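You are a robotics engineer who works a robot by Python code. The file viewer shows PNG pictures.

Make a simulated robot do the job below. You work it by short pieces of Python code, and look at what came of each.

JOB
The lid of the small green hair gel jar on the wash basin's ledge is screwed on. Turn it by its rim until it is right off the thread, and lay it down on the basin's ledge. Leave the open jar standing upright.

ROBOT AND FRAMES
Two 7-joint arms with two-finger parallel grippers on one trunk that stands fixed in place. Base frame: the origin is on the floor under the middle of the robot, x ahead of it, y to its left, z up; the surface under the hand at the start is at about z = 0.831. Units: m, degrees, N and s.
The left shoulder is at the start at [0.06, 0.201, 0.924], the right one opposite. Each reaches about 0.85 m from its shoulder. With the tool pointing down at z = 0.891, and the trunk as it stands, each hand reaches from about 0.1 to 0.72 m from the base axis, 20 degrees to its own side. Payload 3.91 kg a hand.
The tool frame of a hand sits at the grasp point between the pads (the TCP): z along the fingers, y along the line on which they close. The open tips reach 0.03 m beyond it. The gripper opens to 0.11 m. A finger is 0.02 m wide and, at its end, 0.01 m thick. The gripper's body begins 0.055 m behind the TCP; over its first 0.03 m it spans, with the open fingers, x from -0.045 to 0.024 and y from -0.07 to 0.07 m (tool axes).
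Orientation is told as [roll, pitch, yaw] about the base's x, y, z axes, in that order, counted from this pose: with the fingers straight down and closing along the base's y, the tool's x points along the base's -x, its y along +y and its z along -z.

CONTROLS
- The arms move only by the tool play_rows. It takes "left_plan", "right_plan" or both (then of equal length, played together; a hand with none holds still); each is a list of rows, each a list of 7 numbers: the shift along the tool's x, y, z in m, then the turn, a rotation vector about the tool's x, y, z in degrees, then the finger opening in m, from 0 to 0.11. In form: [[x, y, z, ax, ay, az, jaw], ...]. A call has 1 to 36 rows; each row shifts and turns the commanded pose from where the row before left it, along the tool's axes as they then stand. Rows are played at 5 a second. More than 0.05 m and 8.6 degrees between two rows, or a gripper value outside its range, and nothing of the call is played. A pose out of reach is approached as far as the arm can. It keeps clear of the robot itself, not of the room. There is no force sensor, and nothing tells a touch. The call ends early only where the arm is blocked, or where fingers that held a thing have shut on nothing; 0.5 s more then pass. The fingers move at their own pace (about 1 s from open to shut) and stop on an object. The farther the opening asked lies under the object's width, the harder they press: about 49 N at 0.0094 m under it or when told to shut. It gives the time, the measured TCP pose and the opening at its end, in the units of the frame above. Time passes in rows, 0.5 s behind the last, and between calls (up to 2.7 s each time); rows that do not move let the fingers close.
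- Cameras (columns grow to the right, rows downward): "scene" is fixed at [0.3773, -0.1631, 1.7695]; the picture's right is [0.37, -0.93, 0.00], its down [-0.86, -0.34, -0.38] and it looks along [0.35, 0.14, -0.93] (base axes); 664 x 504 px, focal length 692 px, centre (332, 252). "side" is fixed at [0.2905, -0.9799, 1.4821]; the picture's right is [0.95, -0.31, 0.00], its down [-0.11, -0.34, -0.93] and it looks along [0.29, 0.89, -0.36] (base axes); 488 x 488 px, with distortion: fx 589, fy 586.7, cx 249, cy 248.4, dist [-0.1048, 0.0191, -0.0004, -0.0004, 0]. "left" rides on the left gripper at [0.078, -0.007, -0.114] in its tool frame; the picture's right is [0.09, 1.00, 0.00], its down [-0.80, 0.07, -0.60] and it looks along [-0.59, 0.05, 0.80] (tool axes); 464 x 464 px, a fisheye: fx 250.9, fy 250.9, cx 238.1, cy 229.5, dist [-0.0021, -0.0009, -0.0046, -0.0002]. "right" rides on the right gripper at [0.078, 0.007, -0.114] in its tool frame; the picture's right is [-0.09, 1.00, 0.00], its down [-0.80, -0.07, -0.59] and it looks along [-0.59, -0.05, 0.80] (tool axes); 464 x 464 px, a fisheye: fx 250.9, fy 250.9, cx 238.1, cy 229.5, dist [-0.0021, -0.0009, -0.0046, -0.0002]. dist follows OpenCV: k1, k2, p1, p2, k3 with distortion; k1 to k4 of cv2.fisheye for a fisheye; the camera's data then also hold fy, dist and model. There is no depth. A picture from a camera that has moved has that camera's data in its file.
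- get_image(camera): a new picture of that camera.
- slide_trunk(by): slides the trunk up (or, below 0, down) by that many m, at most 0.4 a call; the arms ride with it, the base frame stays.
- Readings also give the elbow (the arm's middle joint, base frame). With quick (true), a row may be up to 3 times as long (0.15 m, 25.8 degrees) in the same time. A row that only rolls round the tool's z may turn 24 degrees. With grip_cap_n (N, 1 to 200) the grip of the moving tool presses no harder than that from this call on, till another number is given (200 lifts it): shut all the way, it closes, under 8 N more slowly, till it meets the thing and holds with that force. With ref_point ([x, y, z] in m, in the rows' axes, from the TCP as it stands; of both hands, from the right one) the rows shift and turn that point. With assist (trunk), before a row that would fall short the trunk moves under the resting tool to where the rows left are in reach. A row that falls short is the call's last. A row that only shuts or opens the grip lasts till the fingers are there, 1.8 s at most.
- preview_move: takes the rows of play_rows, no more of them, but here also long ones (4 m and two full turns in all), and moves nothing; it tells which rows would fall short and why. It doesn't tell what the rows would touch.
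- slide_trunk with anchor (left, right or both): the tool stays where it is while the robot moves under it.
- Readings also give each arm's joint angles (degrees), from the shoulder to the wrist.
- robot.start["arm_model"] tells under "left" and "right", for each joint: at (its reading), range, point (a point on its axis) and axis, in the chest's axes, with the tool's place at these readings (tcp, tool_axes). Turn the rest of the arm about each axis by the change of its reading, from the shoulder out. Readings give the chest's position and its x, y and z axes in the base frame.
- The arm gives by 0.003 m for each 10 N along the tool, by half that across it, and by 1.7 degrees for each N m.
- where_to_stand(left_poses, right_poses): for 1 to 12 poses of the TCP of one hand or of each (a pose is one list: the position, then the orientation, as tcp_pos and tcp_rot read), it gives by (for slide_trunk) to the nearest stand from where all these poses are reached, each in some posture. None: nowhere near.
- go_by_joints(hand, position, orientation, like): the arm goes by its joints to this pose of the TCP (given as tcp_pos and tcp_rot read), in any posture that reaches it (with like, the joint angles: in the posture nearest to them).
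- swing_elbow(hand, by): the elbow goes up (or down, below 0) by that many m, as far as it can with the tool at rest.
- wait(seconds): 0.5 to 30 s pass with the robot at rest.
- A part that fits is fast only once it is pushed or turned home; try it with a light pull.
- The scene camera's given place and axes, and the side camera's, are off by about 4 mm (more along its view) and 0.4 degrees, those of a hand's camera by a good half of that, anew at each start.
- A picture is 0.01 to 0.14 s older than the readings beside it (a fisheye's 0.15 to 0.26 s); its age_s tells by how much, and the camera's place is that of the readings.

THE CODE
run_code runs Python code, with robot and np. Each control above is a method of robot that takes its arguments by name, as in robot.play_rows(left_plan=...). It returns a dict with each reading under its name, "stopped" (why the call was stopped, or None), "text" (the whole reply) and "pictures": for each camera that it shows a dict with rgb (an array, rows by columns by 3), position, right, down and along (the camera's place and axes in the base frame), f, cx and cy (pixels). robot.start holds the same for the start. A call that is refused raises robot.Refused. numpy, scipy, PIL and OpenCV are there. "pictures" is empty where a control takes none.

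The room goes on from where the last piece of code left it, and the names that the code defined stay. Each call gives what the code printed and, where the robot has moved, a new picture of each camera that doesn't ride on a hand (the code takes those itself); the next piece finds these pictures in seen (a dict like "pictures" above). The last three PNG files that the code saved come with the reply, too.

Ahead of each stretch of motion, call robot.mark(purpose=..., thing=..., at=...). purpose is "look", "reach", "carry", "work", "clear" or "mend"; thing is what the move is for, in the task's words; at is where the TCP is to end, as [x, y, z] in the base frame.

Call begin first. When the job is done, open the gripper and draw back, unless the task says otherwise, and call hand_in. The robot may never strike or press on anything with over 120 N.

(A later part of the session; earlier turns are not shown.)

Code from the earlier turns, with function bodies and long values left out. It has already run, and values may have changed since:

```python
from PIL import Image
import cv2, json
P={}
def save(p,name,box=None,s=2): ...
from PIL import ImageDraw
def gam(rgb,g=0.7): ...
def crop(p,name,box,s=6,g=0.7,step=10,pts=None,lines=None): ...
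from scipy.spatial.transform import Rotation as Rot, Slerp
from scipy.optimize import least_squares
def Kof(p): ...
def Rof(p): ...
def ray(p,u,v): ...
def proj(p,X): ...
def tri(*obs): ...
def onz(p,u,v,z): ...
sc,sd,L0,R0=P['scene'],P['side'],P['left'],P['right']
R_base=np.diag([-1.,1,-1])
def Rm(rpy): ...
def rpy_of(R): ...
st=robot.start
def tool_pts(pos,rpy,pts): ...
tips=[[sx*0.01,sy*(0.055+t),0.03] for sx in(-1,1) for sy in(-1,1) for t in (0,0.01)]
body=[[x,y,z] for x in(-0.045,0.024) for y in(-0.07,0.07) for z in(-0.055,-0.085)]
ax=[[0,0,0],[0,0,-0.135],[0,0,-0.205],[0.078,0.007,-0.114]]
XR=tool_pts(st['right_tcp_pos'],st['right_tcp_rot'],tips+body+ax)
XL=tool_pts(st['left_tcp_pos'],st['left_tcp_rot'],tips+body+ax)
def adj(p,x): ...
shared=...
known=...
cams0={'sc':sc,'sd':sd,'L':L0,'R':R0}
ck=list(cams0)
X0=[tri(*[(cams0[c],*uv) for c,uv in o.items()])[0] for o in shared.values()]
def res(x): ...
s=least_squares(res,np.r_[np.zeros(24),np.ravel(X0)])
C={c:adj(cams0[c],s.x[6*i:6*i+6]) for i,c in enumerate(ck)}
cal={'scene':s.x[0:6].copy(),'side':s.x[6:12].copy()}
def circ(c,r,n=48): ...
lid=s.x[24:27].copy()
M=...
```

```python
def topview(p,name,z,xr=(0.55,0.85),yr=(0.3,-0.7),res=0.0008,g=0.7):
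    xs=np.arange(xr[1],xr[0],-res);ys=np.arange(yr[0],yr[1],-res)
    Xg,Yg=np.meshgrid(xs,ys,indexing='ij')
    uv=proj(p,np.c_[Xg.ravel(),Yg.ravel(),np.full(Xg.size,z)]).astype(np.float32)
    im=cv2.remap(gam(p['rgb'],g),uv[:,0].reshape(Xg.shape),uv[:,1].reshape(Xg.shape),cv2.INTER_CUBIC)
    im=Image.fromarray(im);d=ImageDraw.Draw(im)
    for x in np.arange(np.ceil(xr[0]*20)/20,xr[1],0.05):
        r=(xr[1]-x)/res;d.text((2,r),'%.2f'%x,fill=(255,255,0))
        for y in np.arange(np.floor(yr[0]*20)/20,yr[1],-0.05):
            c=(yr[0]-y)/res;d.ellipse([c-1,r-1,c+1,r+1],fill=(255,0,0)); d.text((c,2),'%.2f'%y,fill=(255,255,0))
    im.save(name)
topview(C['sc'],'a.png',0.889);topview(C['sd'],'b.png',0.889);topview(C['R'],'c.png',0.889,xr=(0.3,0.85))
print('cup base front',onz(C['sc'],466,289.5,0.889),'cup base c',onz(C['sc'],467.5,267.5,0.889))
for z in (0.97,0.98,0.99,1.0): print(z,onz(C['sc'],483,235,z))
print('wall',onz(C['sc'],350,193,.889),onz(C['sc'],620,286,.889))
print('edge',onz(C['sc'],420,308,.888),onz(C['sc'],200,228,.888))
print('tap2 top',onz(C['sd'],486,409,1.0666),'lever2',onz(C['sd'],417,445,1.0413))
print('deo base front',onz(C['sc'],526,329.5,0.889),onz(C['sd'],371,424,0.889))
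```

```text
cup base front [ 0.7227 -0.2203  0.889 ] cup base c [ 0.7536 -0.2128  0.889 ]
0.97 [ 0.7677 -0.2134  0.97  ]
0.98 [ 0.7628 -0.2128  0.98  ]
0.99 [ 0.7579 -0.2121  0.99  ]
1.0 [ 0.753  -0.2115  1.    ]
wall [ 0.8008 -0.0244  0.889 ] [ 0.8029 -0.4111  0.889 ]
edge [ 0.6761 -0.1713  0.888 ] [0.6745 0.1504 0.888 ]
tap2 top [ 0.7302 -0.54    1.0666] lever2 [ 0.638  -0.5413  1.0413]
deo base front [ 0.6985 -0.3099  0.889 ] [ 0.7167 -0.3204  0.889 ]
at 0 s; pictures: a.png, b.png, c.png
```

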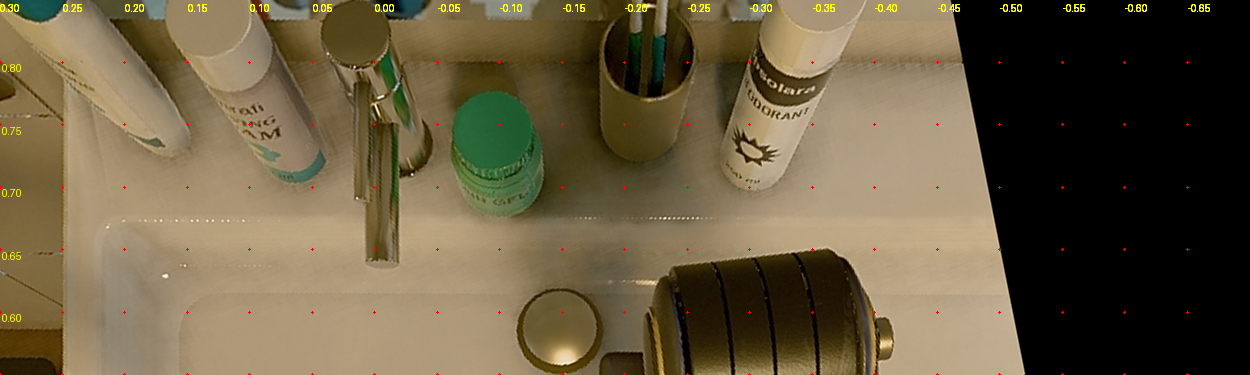

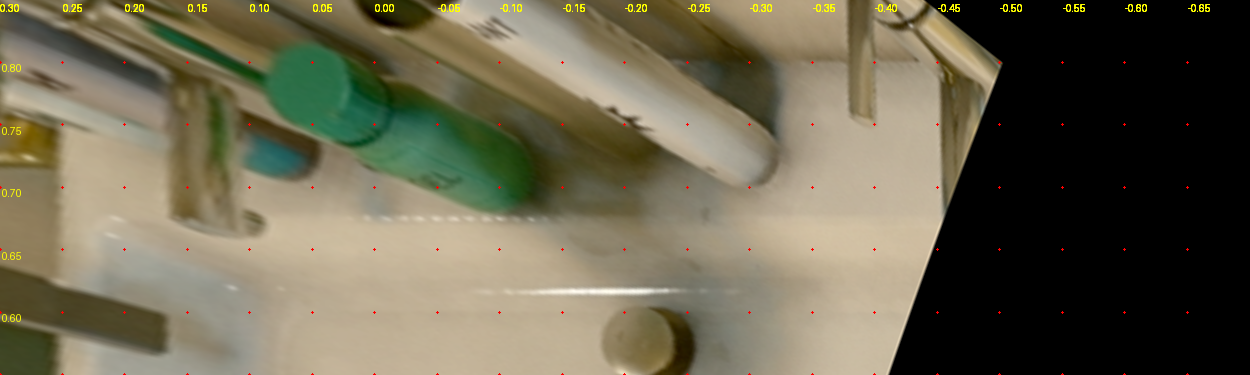

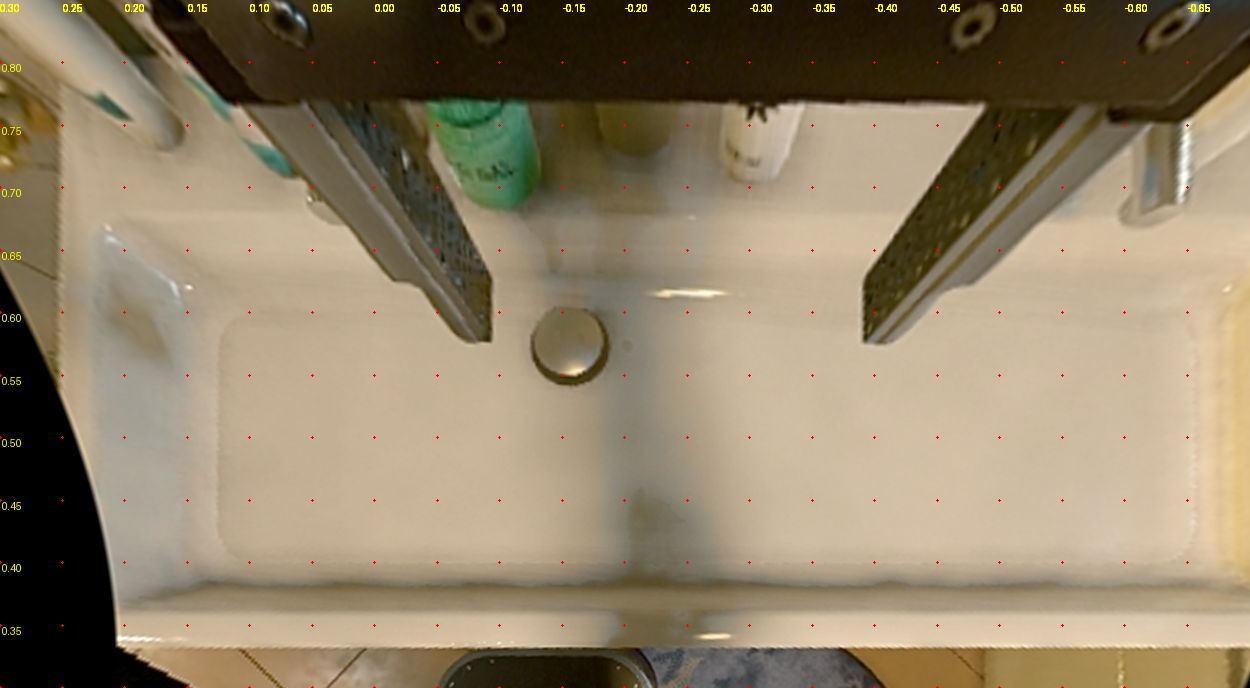

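```python
def pose_of(r,h): return np.array(r[h+'_tcp_pos'],float),Rm(r[h+'_tcp_rot'])
def rows_from(p0,R0_,poses):
    rows=[];p,R=p0,R0_
    for (q,Q,j) in poses:
        d=R.T@(q-p);a=Rot.from_matrix(R.T@Q).as_rotvec(degrees=True)
        rows.append([float(x) for x in list(d)+list(a)+[j]]);p,R=q,Q
    return rows
JAR=np.array([0.709,-0.100,0.889])
def left_pose(jar_base,psi,phi=17,gh=0.034,ahead=0.012):
    R=Rm([0,-(90-phi),psi]);return np.array(jar_base)+[0,0,gh]-ahead*R[:,2],R
pl,Rl=pose_of(st,'left');pr,Rr=pose_of(st,'right')
pg,Rg=left_pose(JAR,12)
pre=pg-0.09*Rg[:,2]
r=robot.preview_move(left_plan=rows_from(pl,Rl,[(pre,Rg,0.088),(pg,Rg,0.088)]))
print(r)
crop(sd,'a.png',(50,70,150,170),10,0.55,pts=proj(C['sd'],tool_pts(st['left_tcp_pos'],st['left_tcp_rot'],[[x,-0.007,z] for x in (0.078,0.09,0.10,0.11,0.12) for z in(-0.114,-0.13,-0.145)])))
```

```text
{'stopped': None, 'text': 'every row is in reach', 'every row is in reach': '', 'pictures': {}}
at 0 s; pictures: scene, side, a.png
```

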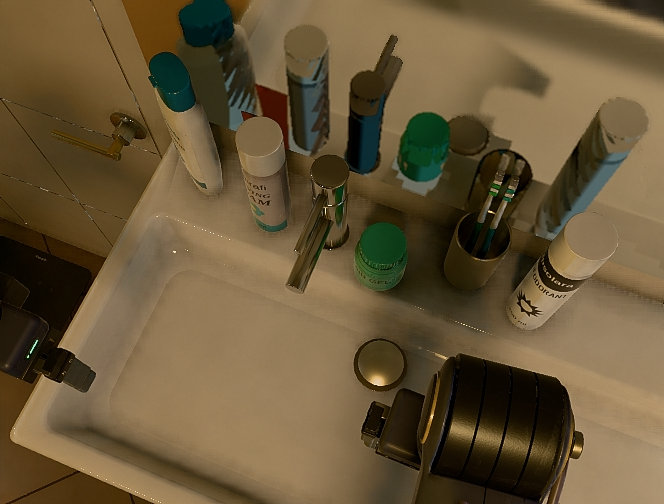

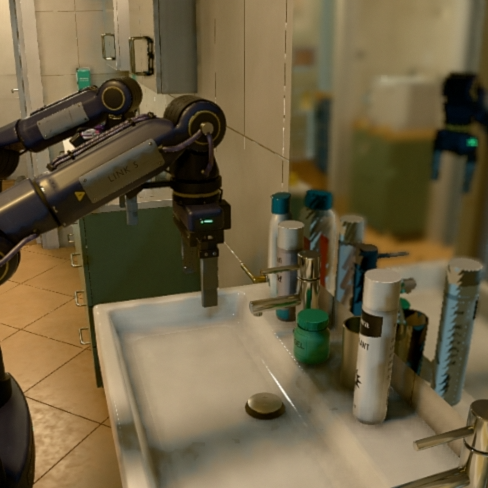

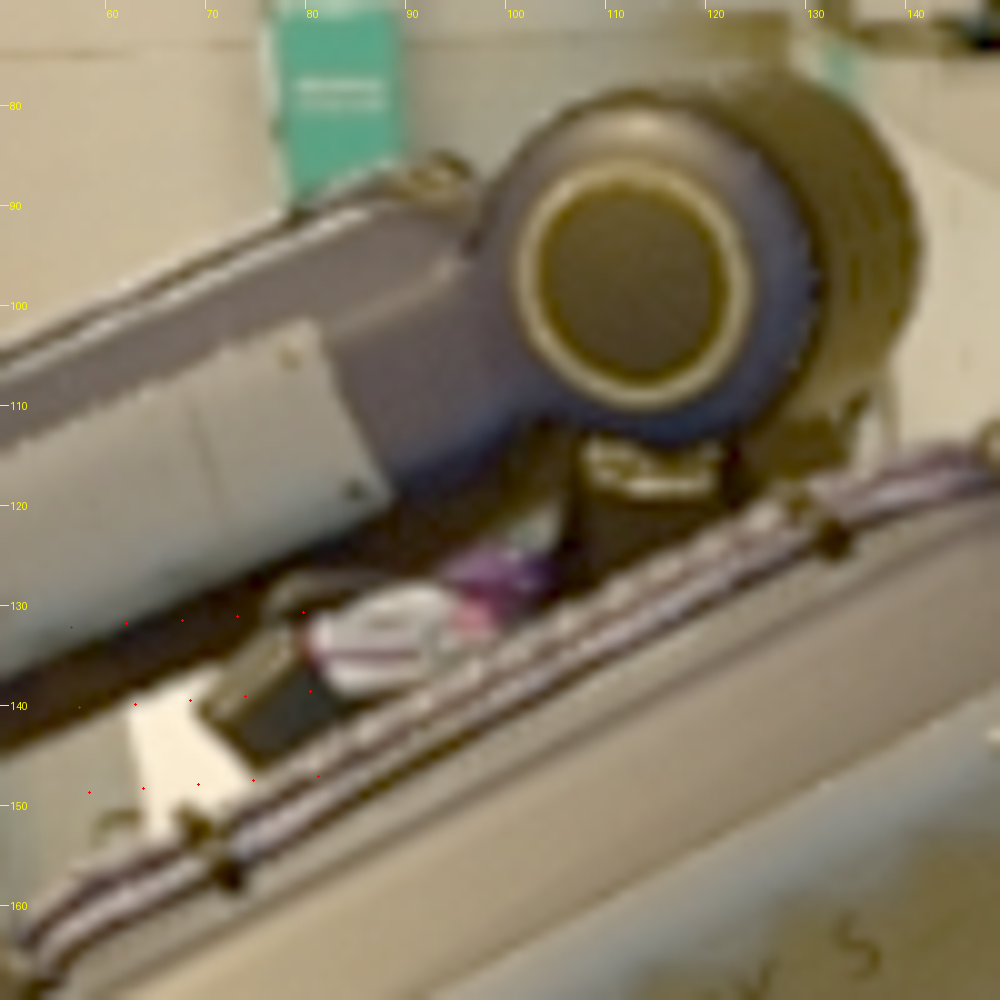

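```python
AM=st['arm_model'];CH=np.array(st['chest position']);CA=np.array(st['chest axes']).T
def fk(h,q,CH=CH,CA=CA):
    m=AM[h];R=np.eye(3);t=np.zeros(3);pts=[];axs=[]
    for i in range(7):
        a=np.array(m['axis'][i]);a/=np.linalg.norm(a);p=np.array(m['point'][i])
        pts.append(CH+CA@(R@p+t));axs.append(CA@R@a)
        Ri=Rot.from_rotvec(a*np.radians(q[i]-m['at'][i])).as_matrix()
        t=R@(p-Ri@p)+t;R=R@Ri
    T=CA@R@np.array(m['tool_axes']).T
    return CH+CA@(R@np.array(m['tcp'])+t),Rot.from_matrix(T).as_matrix(),np.array(pts),np.array(axs)
for h in('left','right'):
    f=fk(h,st[h+'_joint angles']);print(f[0].round(4),rpy_of(f[1]).round(1),f[2][[1,3,5]].round(3))
def ik(h,q,p,R,CH=CH,CA=CA):
    q=np.array(q,float);rg=np.array(AM[h]['range'])
    for it in range(60):
        x,X,pts,axs=fk(h,q,CH,CA)
        e=np.r_[p-x,0.2*Rot.from_matrix(R@X.T).as_rotvec()]
        if np.linalg.norm(e)<1e-5:break
        J=np.r_[np.cross(axs,x-pts).T,0.2*axs.T]
        w=np.clip(np.minimum(q-rg[:,0],rg[:,1]-q)/15,0.02,1)
        dq=w*(J.T@np.linalg.solve((J*w)@J.T+1e-5*np.eye(6),e))
        q=np.clip(q+np.degrees(dq),rg[:,0],rg[:,1])
    return q,np.linalg.norm(e),pts
def lin(a,b,n):
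    sl=Slerp([0,1],Rot.from_matrix([a[1],b[1]]))
    return [(a[0]+(b[0]-a[0])*t,sl(t).as_matrix()) for t in np.linspace(0,1,n+1)[1:]]
def sim(h,q,poses,every=4,CH=CH):
    for i,ps in enumerate(poses):
        q,e,pts=ik(h,q,ps[0],ps[1],CH)
        if i%every==every-1 or i==len(poses)-1: print(h,i,q.round(0),'e%.4f'%e,'elb',pts[3].round(3),'wr',pts[5].round(3))
    return q
np.set_printoptions(suppress=True,linewidth=160)
W=np.array([0.50,-0.12,0.92])
pw=left_pose(W,-20)
ql=sim('left',st['left_joint angles'],lin((pl,Rl),(pre,Rg),12)+lin((pre,Rg),(pg,Rg),4)+lin((pg,Rg),(pre+[0,0,.02],Rg),4)+lin((pre+[0,0,.02],Rg),pw,4))
def right_pose(lid_top,yaw,tilt=22,depth=0.014):
    R=Rm([0,-tilt,yaw]);return np.array(lid_top)-[0,0,depth]-0.03*R[:,2],R
LT=W+[0,0,0.0884]
seq=[(pr+(right_pose(LT,-150)[0]-pr)*t,Rm([0,-22*t,-150*t])) for t in np.linspace(0,1,21)[1:]]
q=sim('right',st['right_joint angles'],seq)
q=sim('right',q,[right_pose(LT,y) for y in np.arange(-142,171,8)])
PL=np.array([0.718,-0.425,0.889+0.017])
q=sim('right',q,[right_pose(LT+(PL-LT)*t+[0,0,0.05*np.sin(np.pi*t)],170-180*t) for t in np.linspace(0,1,25)[1:]])
```

```text
[0.4136 0.13   1.1541] [ 1.3 -0.2  0. ] [[0.061 0.201 0.923]
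 [0.155 0.258 1.242]
 [0.413 0.125 1.359]]
[ 0.4642 -0.2544  1.1483] [ 1.2 -0.2 -0.2] [[ 0.06  -0.202  0.923]
 [ 0.18  -0.29   1.227]
 [ 0.463 -0.259  1.353]]
left 3 [-35.  20.   4.  77. -35.  79.  43.] e0.0000 elb [0.156 0.249 1.244] wr [0.397 0.054 1.274]
left 7 [-46.  34.  -3.  85. -63.  56.  77.] e0.0000 elb [0.192 0.17  1.233] wr [ 0.396 -0.053  1.155]
left 11 [-55.  60. -16.  74. -90.  53. 114.] e0.0000 elb [0.229 0.033 1.163] wr [ 0.422 -0.161  1.013]
left 15 [-45.  69. -16.  59. -89.  47. 108.] e0.0000 elb [0.282 0.032 1.115] wr [ 0.506 -0.143  0.986]
left 19 [-55.  59. -16.  73. -88.  54. 110.] e0.0000 elb [0.226 0.039 1.17 ] wr [ 0.422 -0.161  1.033]
left 23 [ -60.   38.  -16.  112. -132.   38.  143.] e0.0000 elb [0.164 0.124 1.236] wr [ 0.305 -0.049  1.017]
right 3 [-18.  21.   3.  56. -24. 106.  44.] e0.0000 elb [ 0.176 -0.275  1.232] wr [ 0.461 -0.198  1.335]
right 7 [-24.  23.  -1.  61. -27. 102.  78.] e0.0000 elb [ 0.182 -0.258  1.234] wr [ 0.467 -0.155  1.306]
right 11 [-29.  29.  -6.  60. -28. 104. 109.] e0.0000 elb [ 0.206 -0.227  1.227] wr [ 0.492 -0.113  1.276]
right 15 [-31.  39. -12.  53. -23. 110. 138.] e0.0000 elb [ 0.241 -0.191  1.209] wr [ 0.532 -0.083  1.245]
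right 19 [-36.  51. -37.  43.  -0. 115. 158.] e0.0094 elb [ 0.271 -0.131  1.178] wr [ 0.576 -0.076  1.212]
right 3 [-42.  46. -35.  52. -11. 107. 131.] e0.0000 elb [ 0.241 -0.126  1.199] wr [ 0.541 -0.042  1.212]
right 7 [-47.  39. -30.  65. -22.  95. 107.] e0.0000 elb [ 0.204 -0.148  1.224] wr [ 0.494 -0.032  1.212]
right 11 [-48.  29. -24.  77. -29.  81.  84.] e0.0000 elb [ 0.171 -0.189  1.242] wr [ 0.448 -0.049  1.212]
right 15 [-44.  20. -18.  86. -30.  70.  55.] e0.0000 elb [ 0.146 -0.235  1.249] wr [ 0.418 -0.087  1.212]
right 19 [-34.  15. -12.  90. -22.  63.  17.] e0.0000 elb [ 0.133 -0.267  1.247] wr [ 0.413 -0.135  1.212]
right 23 [-23.  15.  -7.  87.  -8.  64. -25.] e0.0000 elb [ 0.141 -0.281  1.242] wr [ 0.435 -0.179  1.212]
right 27 [-14.  20.  -1.  78.   0.  76. -62.] e0.0000 elb [ 0.174 -0.284  1.231] wr [ 0.476 -0.205  1.212]
right 31 [ -9.  29.   4.  66.   1.  91. -92.] e0.0000 elb [ 0.221 -0.279  1.21 ] wr [ 0.524 -0.205  1.212]
right 35 [  -9.   38.    9.   53.   -6.  106. -119.] e0.0000 elb [ 0.266 -0.262  1.184] wr [ 0.566 -0.179  1.212]
right 39 [ -23.   45.  -16.   43.    0.  115. -157.] e0.0084 elb [ 0.282 -0.194  1.178] wr [ 0.587 -0.135  1.212]
right 3 [ -10.   46.   -5.   35.    0.  115. -131.] e0.0079 elb [ 0.298 -0.244  1.16 ] wr [ 0.604 -0.227  1.22 ]
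right 7 [  -2.   45.   -6.   30.    5.  112. -109.] e0.0000 elb [ 0.301 -0.274  1.15 ] wr [ 0.603 -0.304  1.221]
right 11 [  2.  44. -10.  31.   9. 102. -88.] e0.0000 elb [ 0.295 -0.294  1.148] wr [ 0.594 -0.359  1.211]
right 15 [  4.  43. -15.  35.  11.  88. -66.] e0.0000 elb [ 0.292 -0.303  1.148] wr [ 0.589 -0.391  1.187]
right 19 [  5.  47. -22.  36.  11.  76. -41.] e0.0000 elb [ 0.305 -0.3    1.134] wr [ 0.599 -0.404  1.152]
right 23 [  7.  57. -30.  24.  10.  73. -12.] e0.0000 elb [ 0.342 -0.296  1.085] wr [ 0.631 -0.41   1.11 ]
at 0 s; pictures: none, as the robot has not moved
```

```python
CA2=CA@CA;CH2=CA@CH+np.array([0,0,0.0035])
for h in('left','right'):
    f=fk(h,st[h+'_joint angles'],CH2,CA2);print(f[0].round(4),st[h+'_tcp_pos'],rpy_of(f[1]).round(1))
def sim(h,q,poses,every=4,dz=0):
    for i,ps in enumerate(poses):
        q,e,pts=ik(h,q,ps[0],ps[1],CH2+CA[:,2]*dz,CA2)
        if i%every==every-1 or i==len(poses)-1: print(h,i,q.round(0),'e%.4f'%e,'elb',pts[3].round(3),'wr',pts[5].round(3))
    return q
W=np.array([0.53,-0.12,0.935]);LT=W+[0,0,0.0884];pw=left_pose(W,-10)
for dz in (0.12,):
    print('dz',dz)
    ql=sim('left',st['left_joint angles'],[(pl,Rl)]+lin((pl,Rl),(pre,Rg),11)+lin((pre,Rg),(pg,Rg),4)+lin((pg,Rg),(pre+[0,0,.02],Rg),4)+lin((pre+[0,0,.02],Rg),pw,4),dz=dz)
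    seq=[(pr+(right_pose(LT,-150,20)[0]-pr)*t,Rm([0,-20*t,-150*t])) for t in np.linspace(0,1,21)]
    q=sim('right',st['right_joint angles'],seq,10,dz)
    q=sim('right',q,[right_pose(LT,y,20) for y in np.arange(-142,181,8)],8,dz)
    q=sim('right',q,[right_pose(LT+(PL-LT)*t+[0,0,0.05*np.sin(np.pi*t)],178-188*t,20) for t in np.linspace(0,1,25)[1:]],8,dz)
for y0,y1 in((-150,170),(-120,140)):
    seq=[(pr+(right_pose(LT,y0,22)[0]-pr)*t,Rm([0,-22*t,y0*t]),0.08) for t in np.linspace(0,1,5)[1:]]+[right_pose(LT,y,22)+(0.08,) for y in np.linspace(y0,y1,13)[1:]]
    print(y0,y1,robot.preview_move(right_plan=rows_from(pr,Rr,seq))['text'])
for t in (15,20,25,30):
    print(t,robot.preview_move(right_plan=rows_from(pr,Rr,[right_pose(PL+[0,0,0.04],-10,t)+(0.08,),right_pose(PL,-10,t)+(0.08,)]))['text'])
f=lambda ps:[float(x) for x in list(ps[0])+list(rpy_of(ps[1]))]
print(robot.where_to_stand(left_poses=[f((pg,Rg)),f(pw),f(pw)],right_poses=[f(right_pose(LT,-150,20)),f(right_pose(LT,175,20)),f(right_pose(PL,-10,20))])['text'])
```

```text
[0.4156 0.1562 1.1535] [0.4155, 0.158, 1.1539] [-0.  -0.1 -0. ]
[ 0.4661 -0.2282  1.1565] [0.4655, -0.2282, 1.1573] [-0.1 -0.1 -0.2]
dz 0.12
left 3 [-30.  22.   6.  93. -37.  66.  50.] e0.0000 elb [0.174 0.279 1.356] wr [0.4   0.073 1.292]
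left 7 [-47.  43.  -7.  94. -71.  47.  94.] e0.0000 elb [0.222 0.158 1.332] wr [ 0.395 -0.044  1.167]
left 11 [-55.  76. -19.  71. -93.  53. 128.] e0.0000 elb [0.249 0.003 1.215] wr [ 0.422 -0.161  1.013]
left 15 [-45.  84. -20.  54. -93.  47. 120.] e0.0000 elb [0.3   0.015 1.159] wr [ 0.506 -0.143  0.986]
left 19 [-56.  74. -19.  72. -92.  53. 126.] e0.0000 elb [0.246 0.009 1.226] wr [ 0.422 -0.161  1.033]
left 23 [ -64.   62.  -22.  103. -125.   45.  155.] e0.0000 elb [0.192 0.034 1.289] wr [ 0.326 -0.084  1.032]
right 9 [-10.  24.   7.  81. -30.  81.  89.] e0.0000 elb [ 0.197 -0.255  1.351] wr [ 0.486 -0.147  1.306]
right 19 [-20.  47.  -7.  59. -20.  97. 160.] e0.0000 elb [ 0.296 -0.173  1.295] wr [ 0.588 -0.08   1.237]
right 20 [-19.  50.  -8.  56. -17.  99. 167.] e0.0000 elb [ 0.305 -0.167  1.285] wr [ 0.6  -0.08  1.23]
right 7 [-20.  40.   3.  75. -38.  83. 120.] e0.0000 elb [ 0.266 -0.19   1.32 ] wr [ 0.524 -0.04   1.23 ]
right 15 [ -8.  27.  16.  95. -46.  59.  65.] e0.0000 elb [ 0.215 -0.254  1.343] wr [ 0.455 -0.09   1.23 ]
right 23 [ 17.  27.  36.  94. -30.  54. -16.] e0.0000 elb [ 0.209 -0.318  1.321] wr [ 0.47  -0.174  1.23 ]
right 31 [ 23.  44.  50.  73. -30.  82. -80.] e0.0000 elb [ 0.277 -0.343  1.252] wr [ 0.552 -0.197  1.23 ]
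right 39 [  11.   57.   53.   55.  -45.  109. -137.] e0.0000 elb [ 0.34  -0.289  1.208] wr [ 0.609 -0.134  1.23 ]
right 40 [  10.   57.   53.   54.  -47.  111. -145.] e0.0000 elb [ 0.343 -0.282  1.207] wr [ 0.61  -0.123  1.23 ]
right 7 [  22.   55.   50.   43.  -38.  102. -104.] e0.0000 elb [ 0.32  -0.337  1.2  ] wr [ 0.627 -0.294  1.234]
right 15 [ 31.  53.  42.  45. -35.  78. -57.] e0.0000 elb [ 0.295 -0.374  1.198] wr [ 0.607 -0.387  1.195]
right 23 [ 26.  64.  25.  32. -40.  63.  -2.] e0.0000 elb [ 0.335 -0.35   1.151] wr [ 0.639 -0.411  1.113]
-150 170 right hand would fall short: row 4, 5, 16 (row 4: joint 6 at its end (1 is at the shoulder); short by 0.027 m and 23.0 degrees; the last pose is in reach with the trunk moved by 0.1 m; with assist the robot looks for a place from which the rows are in reach)
-120 140 every row is in reach
15 right hand would fall short: row 1, 2 (row 1: joint 4 at its end (1 is at the shoulder); short by 0.059 m and 2.0 degrees; the last pose is in reach with the trunk moved by 0.05 m; with assist the robot looks for a place from which the rows are in reach)
20 right hand would fall short: row 1 (row 1: joint 4 at its end (1 is at the shoulder); short by 0.009 m and 0.0 degrees; another posture of the arm reaches the last pose; with assist the robot looks for a place from which the rows are in reach)
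25 every row is in reach
30 every row is in reach
by: 0.2
at 0 s; pictures: scene, side
```

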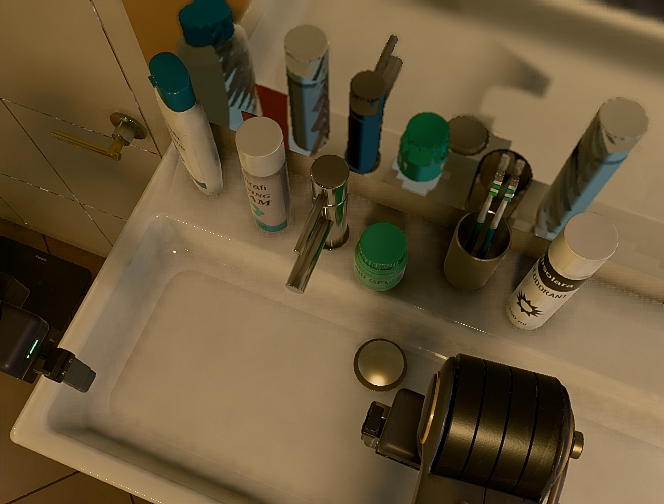

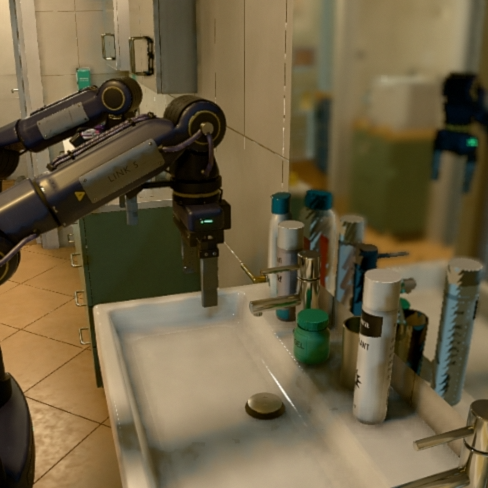

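```python
from scipy.interpolate import CubicSpline, PchipInterpolator
from scipy.spatial import cKDTree
def boxpts(x0,x1,y0,y1,z0,z1,s=0.005):
    g=[np.linspace(a,b,max(2,int(np.ceil(abs(b-a)/s))+1)) for a,b in((x0,x1),(y0,y1),(z0,z1))]
    G=np.stack(np.meshgrid(*g,indexing='ij'),-1);m=np.ones(G.shape[:3],bool);m[1:-1,1:-1,1:-1]=False
    return G[m]
_s=np.random.RandomState(0).randn(500,3);_s/=np.linalg.norm(_s,axis=1)[:,None]
FIX=np.vstack([boxpts(-.024,.024,-.071,.071,-.105,-.055),boxpts(-.045,-.024,-.04,.04,-.11,-.055),boxpts(.065,.102,-.025,.025,-.15,-.105),
   np.vstack([circ([0,0,z],.035,24) for z in np.arange(-.17,-.1,.01)]),_s*0.062+[0,0,-.205]])
def gpts(j):
    L=[FIX]
    for sg in(-1,1):
        L+=[boxpts(-.01,.01,sg*j/2,sg*(j/2+.01),.005,.03,.003),boxpts(-.01,.01,sg*j/2,sg*(j/2+.016),-.04,.005),boxpts(-.014,.014,sg*j/2,sg*(j/2+.017),-.055,-.038)]
    return np.vstack(L)
def cyl(X,c,r,z0,z1):
    a=np.hypot(X[:,0]-c[0],X[:,1]-c[1])-r;b=np.maximum(z0-X[:,2],X[:,2]-z1)
    return np.hypot(np.maximum(a,0),np.maximum(b,0))+np.minimum(np.maximum(a,b),0)
def cap(X,a,b,r):
    a=np.array(a);b=np.array(b);t=np.clip((X-a)@(b-a)/((b-a)@(b-a)),0,1);return np.linalg.norm(X-a-t[:,None]*(b-a),axis=1)-r
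def scene_d(X):
    hz=np.maximum(np.interp(X[:,0],[.325,.33,.37,.405,.61,.675],[0,.889,.889,.832,.832,.889]),np.where(X[:,0]>.33,np.interp(X[:,1],[.15,.21],[.832,.889]),0))
    D={'basin':X[:,2]-hz,'wall':.795-X[:,0],'drain':cyl(X,(.599,-.146),.037,.8,.85),'cup':cyl(X,(.753,-.2115),.035,.88,1.0),'brush':cyl(X,(.775,-.21),.025,1,1.09),
       'deo':cyl(X,(.722,-.302),.028,.88,1.142),'foam':cyl(X,(.728,.062),.026,.88,1.102),'shampoo':cyl(X,(.755,.175),.04,.88,1.13)}
    for n,y in(('1',-.0203),('2',-.54)):
        D['tap'+n]=cyl(X,(.7327,y),.022,.88,1.068);D['spout'+n]=cap(X,(.622,y,.972),(.72,y,.984),.014);D['lever'+n]=cap(X,(.638,y,1.041),(.72,y,1.047),.008)
    return {k:float(v.min()) for k,v in D.items()}
def check(poses,extra=None):
    best={}
    for i,(p,R,j) in enumerate(poses):
        G=gpts(j) if extra is None else extra
        for k,v in scene_d(p+G@R.T).items():
            if k not in best or v<best[k][0]: best[k]=(round(v,4),i)
    return dict(sorted(best.items(),key=lambda kv:kv[1][0])[:6])
def hands_d(A,B):
    return [round(float(cKDTree(a[0]+gpts(a[2])@a[1].T).query(b[0]+gpts(b[2])@b[1].T)[0].min()),3) for a,b in zip(A,B)]
def ease(n,a=0.25,b=0.25):
    t=(np.arange(n)+.5)/n;v=np.minimum(1,np.minimum(t/a if a else 1,(1-t)/b if b else 1))*np.ones(n);return np.cumsum(v)/v.sum()
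def bez(Pn,ss):
    Pn=np.array(Pn,float);t=np.linspace(0,1,400);from math import comb
    n=len(Pn)-1;B=sum(comb(n,i)*(t**i*(1-t)**(n-i))[:,None]*Pn[i] for i in range(n+1))
    L=np.r_[0,np.cumsum(np.linalg.norm(np.diff(B,axis=0),axis=1))];L/=L[-1]
    return np.stack([np.interp(ss,L,B[:,k]) for k in range(3)],1)
def stepmax(rows):
    a=np.array(rows);return np.linalg.norm(a[:,:3],axis=1).max().round(4),np.linalg.norm(a[:,3:6],axis=1).max().round(2)
PSI=11
pg,Rg=left_pose(JAR,PSI)
pre=pg-0.075*Rg[:,2]
ss=ease(17)
pos=bez([pl,pl+[0.05,-0.1,-0.13],pre-0.11*Rg[:,2],pre],ss)
sl=Slerp([0,1],Rot.from_matrix([Rl,Rg]))
A=[(pos[i],sl(min(1,s/0.85)).as_matrix(),0.11+(0.088-0.11)*min(1,max(0,(s-0.3)/0.3))) for i,s in enumerate(ss)]
print(stepmax(rows_from(pl,Rl,A)),check(A));print(hands_d(A,[(pr,Rr,0.11)]*len(A)))
A2=[(pre+(pg-pre)*s,Rg,0.088) for s in ease(7)]
print(check(A2))
ql=sim('left',st['left_joint angles'],[(pl,Rl)]+A+A2,3,0.14)
```

```text
(np.float64(0.0334), np.float64(6.78)) {'spout1': (0.0241, 13), 'basin': (0.0496, 16), 'cup': (0.0624, 16), 'drain': (0.0675, 16), 'tap1': (0.0702, 16), 'lever1': (0.0804, 12)}
[0.241, 0.233, 0.221, 0.201, 0.176, 0.151, 0.124, 0.098, 0.075, 0.059, 0.062, 0.06, 0.066, 0.059, 0.058, 0.06, 0.06]
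{'tap1': (0.0049, 6), 'spout1': (0.0086, 6), 'drain': (0.0097, 6), 'basin': (0.0192, 6), 'cup': (0.0283, 6), 'wall': (0.0559, 6)}
left 2 [-21.  15.   7.  91. -23.  82.  33.] e0.0000 elb [0.146 0.314 1.377] wr [0.408 0.147 1.347]
left 5 [-29.  20.   7. 102. -38.  61.  53.] e0.0000 elb [0.162 0.291 1.378] wr [0.377 0.085 1.282]
left 8 [-44.  34.  -2. 106. -68.  47.  92.] e0.0000 elb [0.199 0.206 1.37 ] wr [ 0.351 -0.003  1.194]
left 11 [-55.  56. -11.  97. -92.  51. 126.] e0.0000 elb [0.222 0.082 1.322] wr [ 0.352 -0.092  1.098]
left 14 [-55.  75. -16.  77. -99.  56. 133.] e0.0000 elb [0.252 0.01  1.24 ] wr [ 0.402 -0.152  1.02 ]
left 17 [-51.  79. -16.  70. -99.  53. 130.] e0.0000 elb [0.271 0.01  1.218] wr [ 0.435 -0.153  1.008]
left 20 [-48.  81. -17.  64. -99.  51. 128.] e0.0000 elb [0.286 0.013 1.2  ] wr [ 0.463 -0.148  0.999]
left 23 [-43.  85. -17.  55. -99.  48. 124.] e0.0000 elb [0.307 0.02  1.172] wr [ 0.501 -0.14   0.988]
left 24 [-43.  86. -17.  54. -99.  48. 123.] e0.0000 elb [0.309 0.021 1.169] wr [ 0.505 -0.14   0.986]
at 0 s; pictures: none, as the robot has not moved
```

```python
def show(r):
    print('t',r.get('t'),'stopped',r['stopped'])
    for h in('left','right'): print(h,r[h+'_tcp_pos'],r[h+'_tcp_rot'],r[h+'_gripper_width'],r[h+'_joint angles'],r[h+'_elbow'])
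    print(r['chest position'])
fl=lambda v:[round(float(x),4) for x in v]
robot.mark(purpose='reach',thing='green hair gel jar',at=fl(pg))
r=robot.slide_trunk(by=0.13,anchor='both');show(r);print(r['text'][:300])
CMD={h:pose_of(r,h)+(0.11,) for h in('left','right')}
pv=robot.preview_move(left_plan=rows_from(*CMD['left'][:2],A+A2));print(pv['text'])
def play(left=None,right=None,**kw):
    args={}
    for h,ps in(('left',left),('right',right)):
        if ps is not None: args[h+'_plan']=rows_from(*CMD[h][:2],ps)
    r=robot.play_rows(**args,**kw)
    for h,ps in(('left',left),('right',right)):
        if ps is not None: CMD[h]=ps[-1]
    show(r)
    for h in('left','right'):
        p,R=pose_of(r,h);print(h,'meas-cmd',(p-CMD[h][0]).round(4),Rot.from_matrix(R@CMD[h][1].T).as_rotvec(degrees=True).round(2))
    return r
def img(c): return robot.get_image(camera=c)['pictures'][c]
if 'every row' in pv['text'] and not r['stopped']:
    r=play(left=A)
    L1=img('left');R1=img('right')
    crop(L1,'a.png',(0,0,464,464),2,step=20,pts=proj(L1,M))
    crop(R1,'b.png',(0,0,464,464),2,step=20)
```

```text
t 2.5 stopped None
left [0.4133, 0.1563, 1.154] [-0.1, -0.2, 0.0] 0.1101 [-25.7, 14.9, 1.3, 86.9, -19.4, 88.0, 29.3] [0.1372, 0.2777, 1.3706]
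right [0.4631, -0.2281, 1.1564] [-0.2, -0.2, -0.4] 0.1099 [-4.7, 15.9, 3.2, 78.2, -19.7, 88.3, 9.0] [0.1551, -0.3052, 1.3605]
[0.0022, 0.0251, 1.0558]
t: 2.5
left_tcp_pos: [0.4133, 0.1563, 1.154]
left_tcp_rot: [-0.1, -0.2, 0.0]
left_gripper_width: 0.1101
left_joint angles: [-25.7, 14.9, 1.3, 86.9, -19.4, 88.0, 29.3]
left_elbow: [0.1372, 0.2777, 1.3706]
right_tcp_pos: [0.4631, -0.2281, 1.1564]
right_tcp_rot: [-0.2, -0.2, -0.4]
right_gripper_width: 
every row is in reach
t 6.7 stopped None
left [0.6272, -0.1161, 0.9488] [0.6, -72.9, 10.2] 0.088 [-52.9, 77.7, -19.0, 70.0, -96.3, 51.3, 129.2] [0.2603, -0.0218, 1.2098]
right [0.463, -0.2284, 1.1574] [-0.2, -0.2, -0.3] 0.1099 [-4.9, 15.9, 3.3, 78.1, -19.8, 88.5, 9.2] [0.152, -0.3042, 1.3605]
[0.0022, 0.0234, 1.0554]
left meas-cmd [-0.0001 -0.0002  0.0004] [ 0.15  0.13 -0.23]
right meas-cmd [-0.0001 -0.0003  0.001 ] [0.  0.  0.1]
at 7 s; pictures: scene, side, a.png, b.png
```

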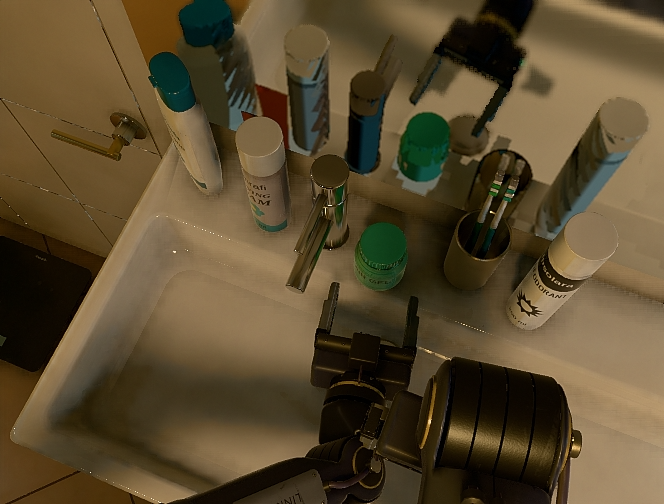

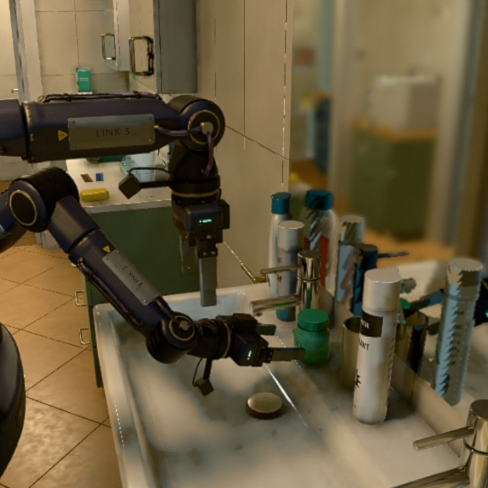

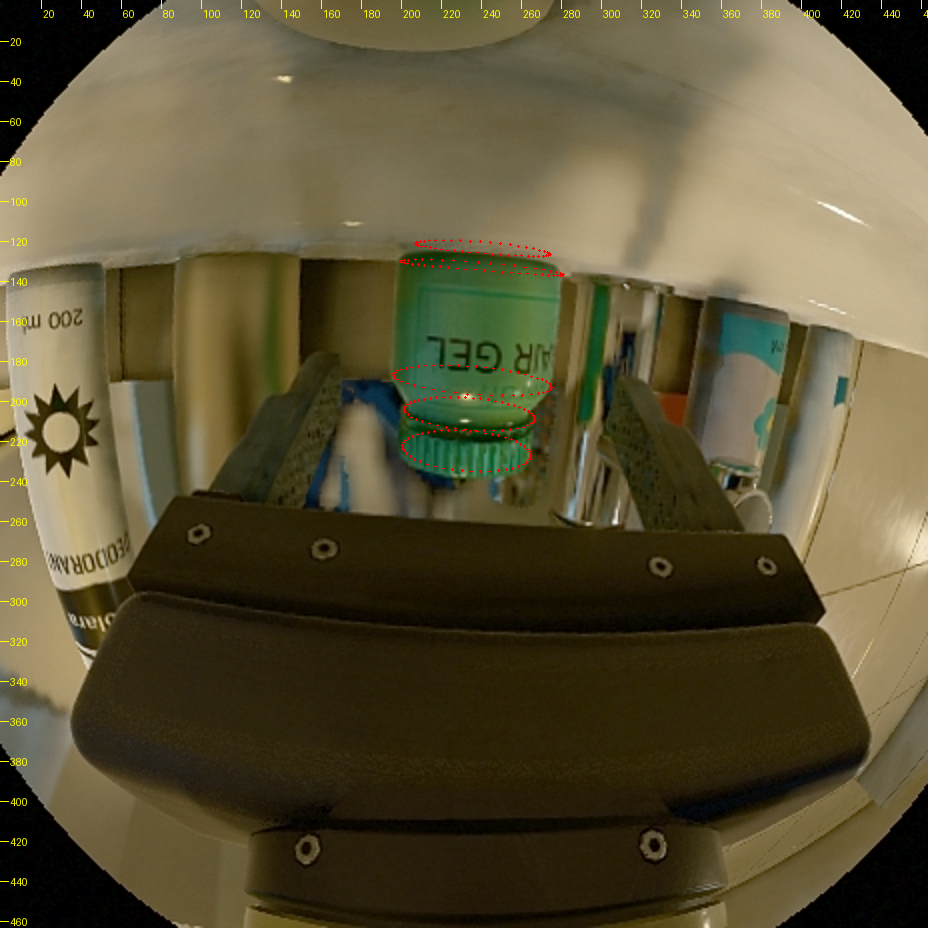

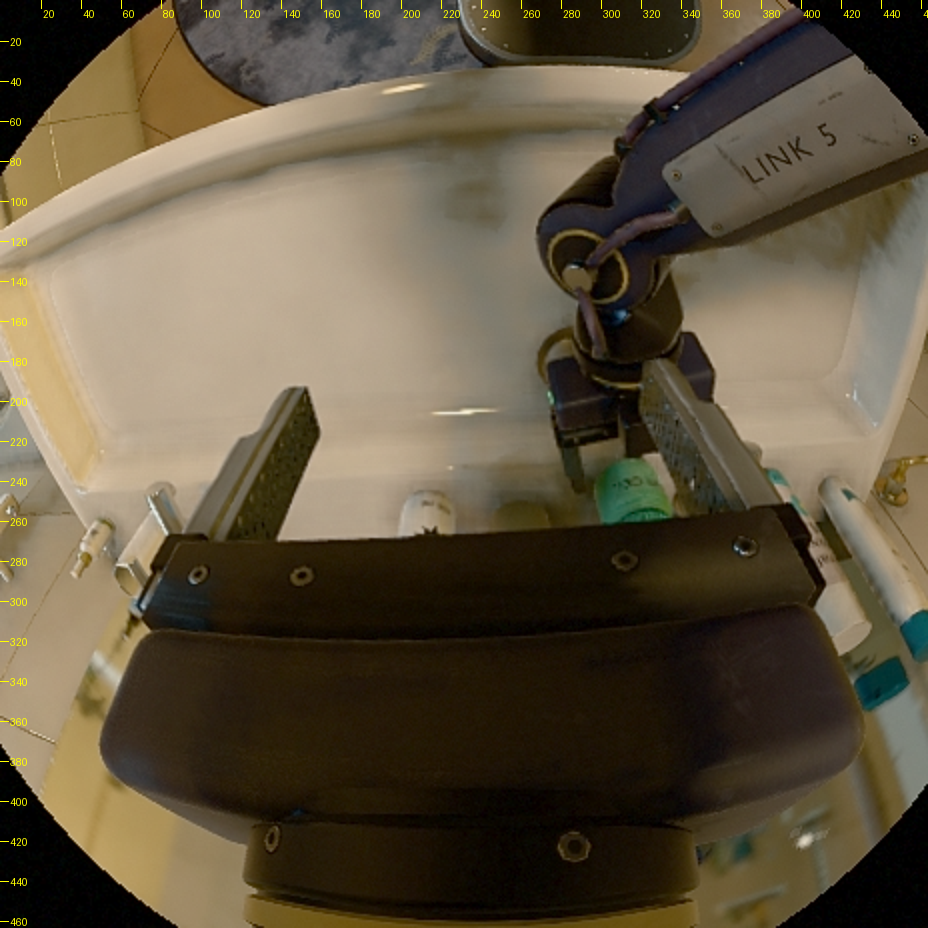

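```python
def tips_of(h,r):
    w=r[h+'_gripper_width'];return tool_pts(r[h+'_tcp_pos'],r[h+'_tcp_rot'],[[sx*0.01,sy*(w/2+t),0.03] for sx in(-1,1) for sy in(-1,1) for t in (0,0.01)])
r1=r;S1=dict(seen)
crop(L1,'a.png',(140,110,330,260),6,pts=proj(L1,np.r_[M,tips_of('left',r)]))
crop(seen['scene'],'b.png',(280,210,440,400),5,pts=proj(adj(seen['scene'],cal['scene']),tips_of('left',r)))
crop(seen['side'],'c.png',(150,290,340,430),6,pts=proj(adj(seen['side'],cal['side']),tips_of('left',r)))
```

```text
at 7 s; pictures: a.png, b.png, c.png
```

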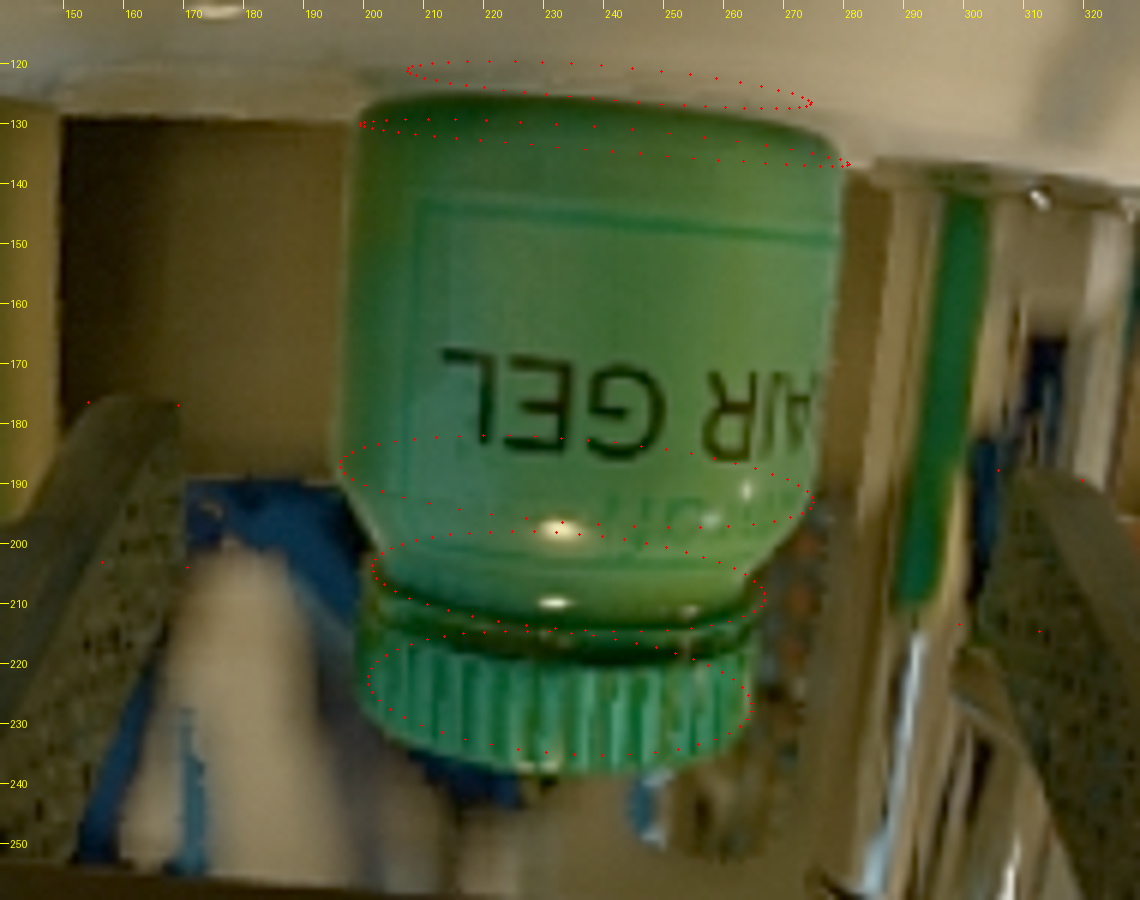

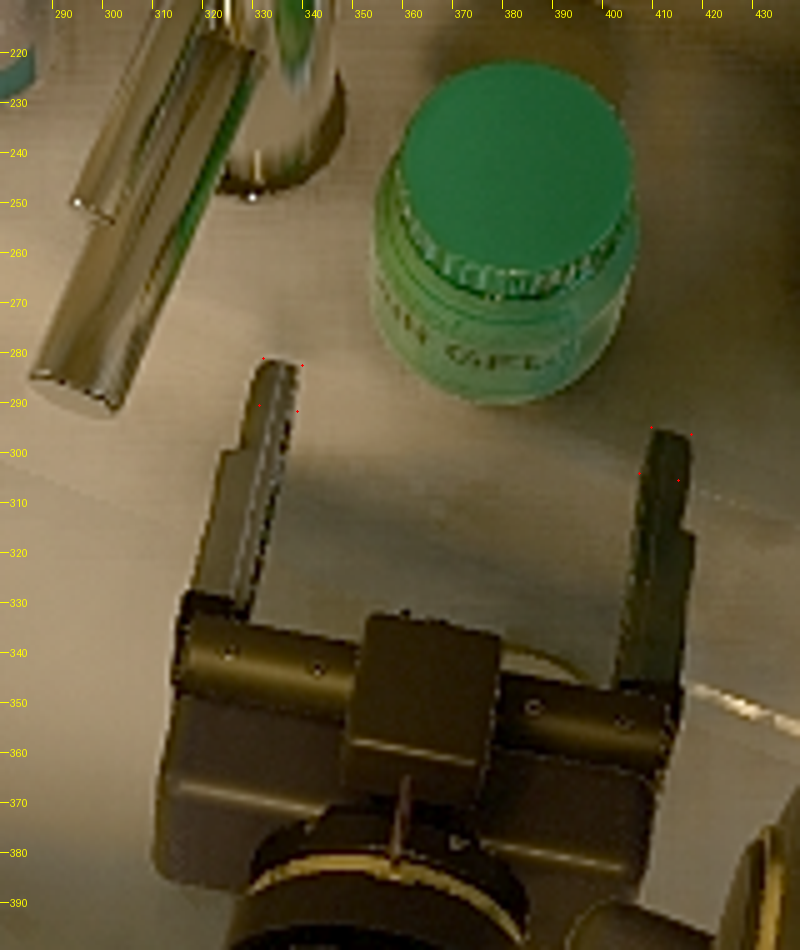

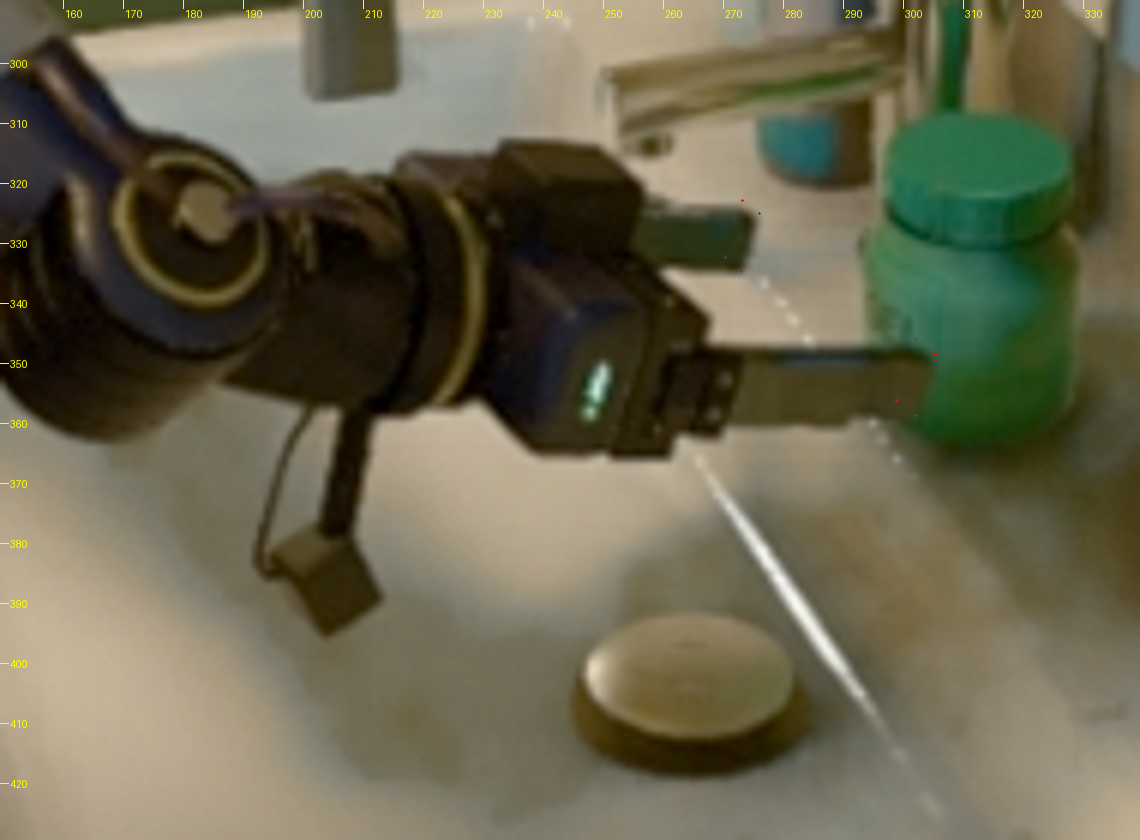

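```python
JAR=np.array([0.709,-0.1013,0.891])
pg,Rg=left_pose(JAR,PSI,gh=0.033)
p0=CMD['left'][0]
A2=[(p0+(pg-p0)*s,Rg,0.088 if s<0.3 else 0.084) for s in ease(7,0.25,0.5)]
print(check(A2))
A2+=[(pg,Rg,0.084),(pg,Rg,0.0)]
robot.mark(purpose='reach',thing='green hair gel jar',at=fl(pg))
r=play(left=A2);r2=r
L2=img('left');S2={c:img(c) for c in('scene','side')}
def jar_model(base,Rj=np.eye(3)):
    X=np.r_[circ([0,0,.0885],.029),circ([0,0,.0727],.029),circ([0,0,.056],.034),circ([0,0,.007],.034)]
    return np.array(base)+X@Rj.T
crop(L2,'a.png',(0,0,464,464),2,step=20,pts=proj(L2,jar_model(JAR)))
crop(S2['scene'],'b.png',(280,190,440,360),5,pts=proj(C['sc'],np.r_[M,tips_of('left',r)]))
crop(S2['side'],'c.png',(200,290,350,430),6,pts=proj(C['sd'],np.r_[M,tips_of('left',r)]))
```

```text
{'tap1': (0.0076, 6), 'spout1': (0.0094, 6), 'drain': (0.0107, 6), 'basin': (0.0202, 6), 'cup': (0.0291, 6), 'wall': (0.0563, 6)}
t 9.6 stopped None
left [0.6989, -0.1043, 0.9266] [0.5, -73.0, 10.6] 0.0668 [-44.6, 85.0, -19.5, 54.3, -95.6, 46.8, 121.9] [0.299, -0.0091, 1.1598]
right [0.463, -0.2283, 1.1574] [-0.2, -0.2, -0.3] 0.1099 [-4.9, 15.9, 3.3, 78.2, -19.8, 88.5, 9.2] [0.152, -0.3042, 1.3605]
[0.0024, 0.0235, 1.0555]
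left meas-cmd [ 0.0012 -0.0008 -0.0009] [0.14 0.03 0.08]
right meas-cmd [-0.0001 -0.0002  0.001 ] [0.  0.  0.1]
at 10 s; pictures: scene, side, a.png, b.png, c.png
```

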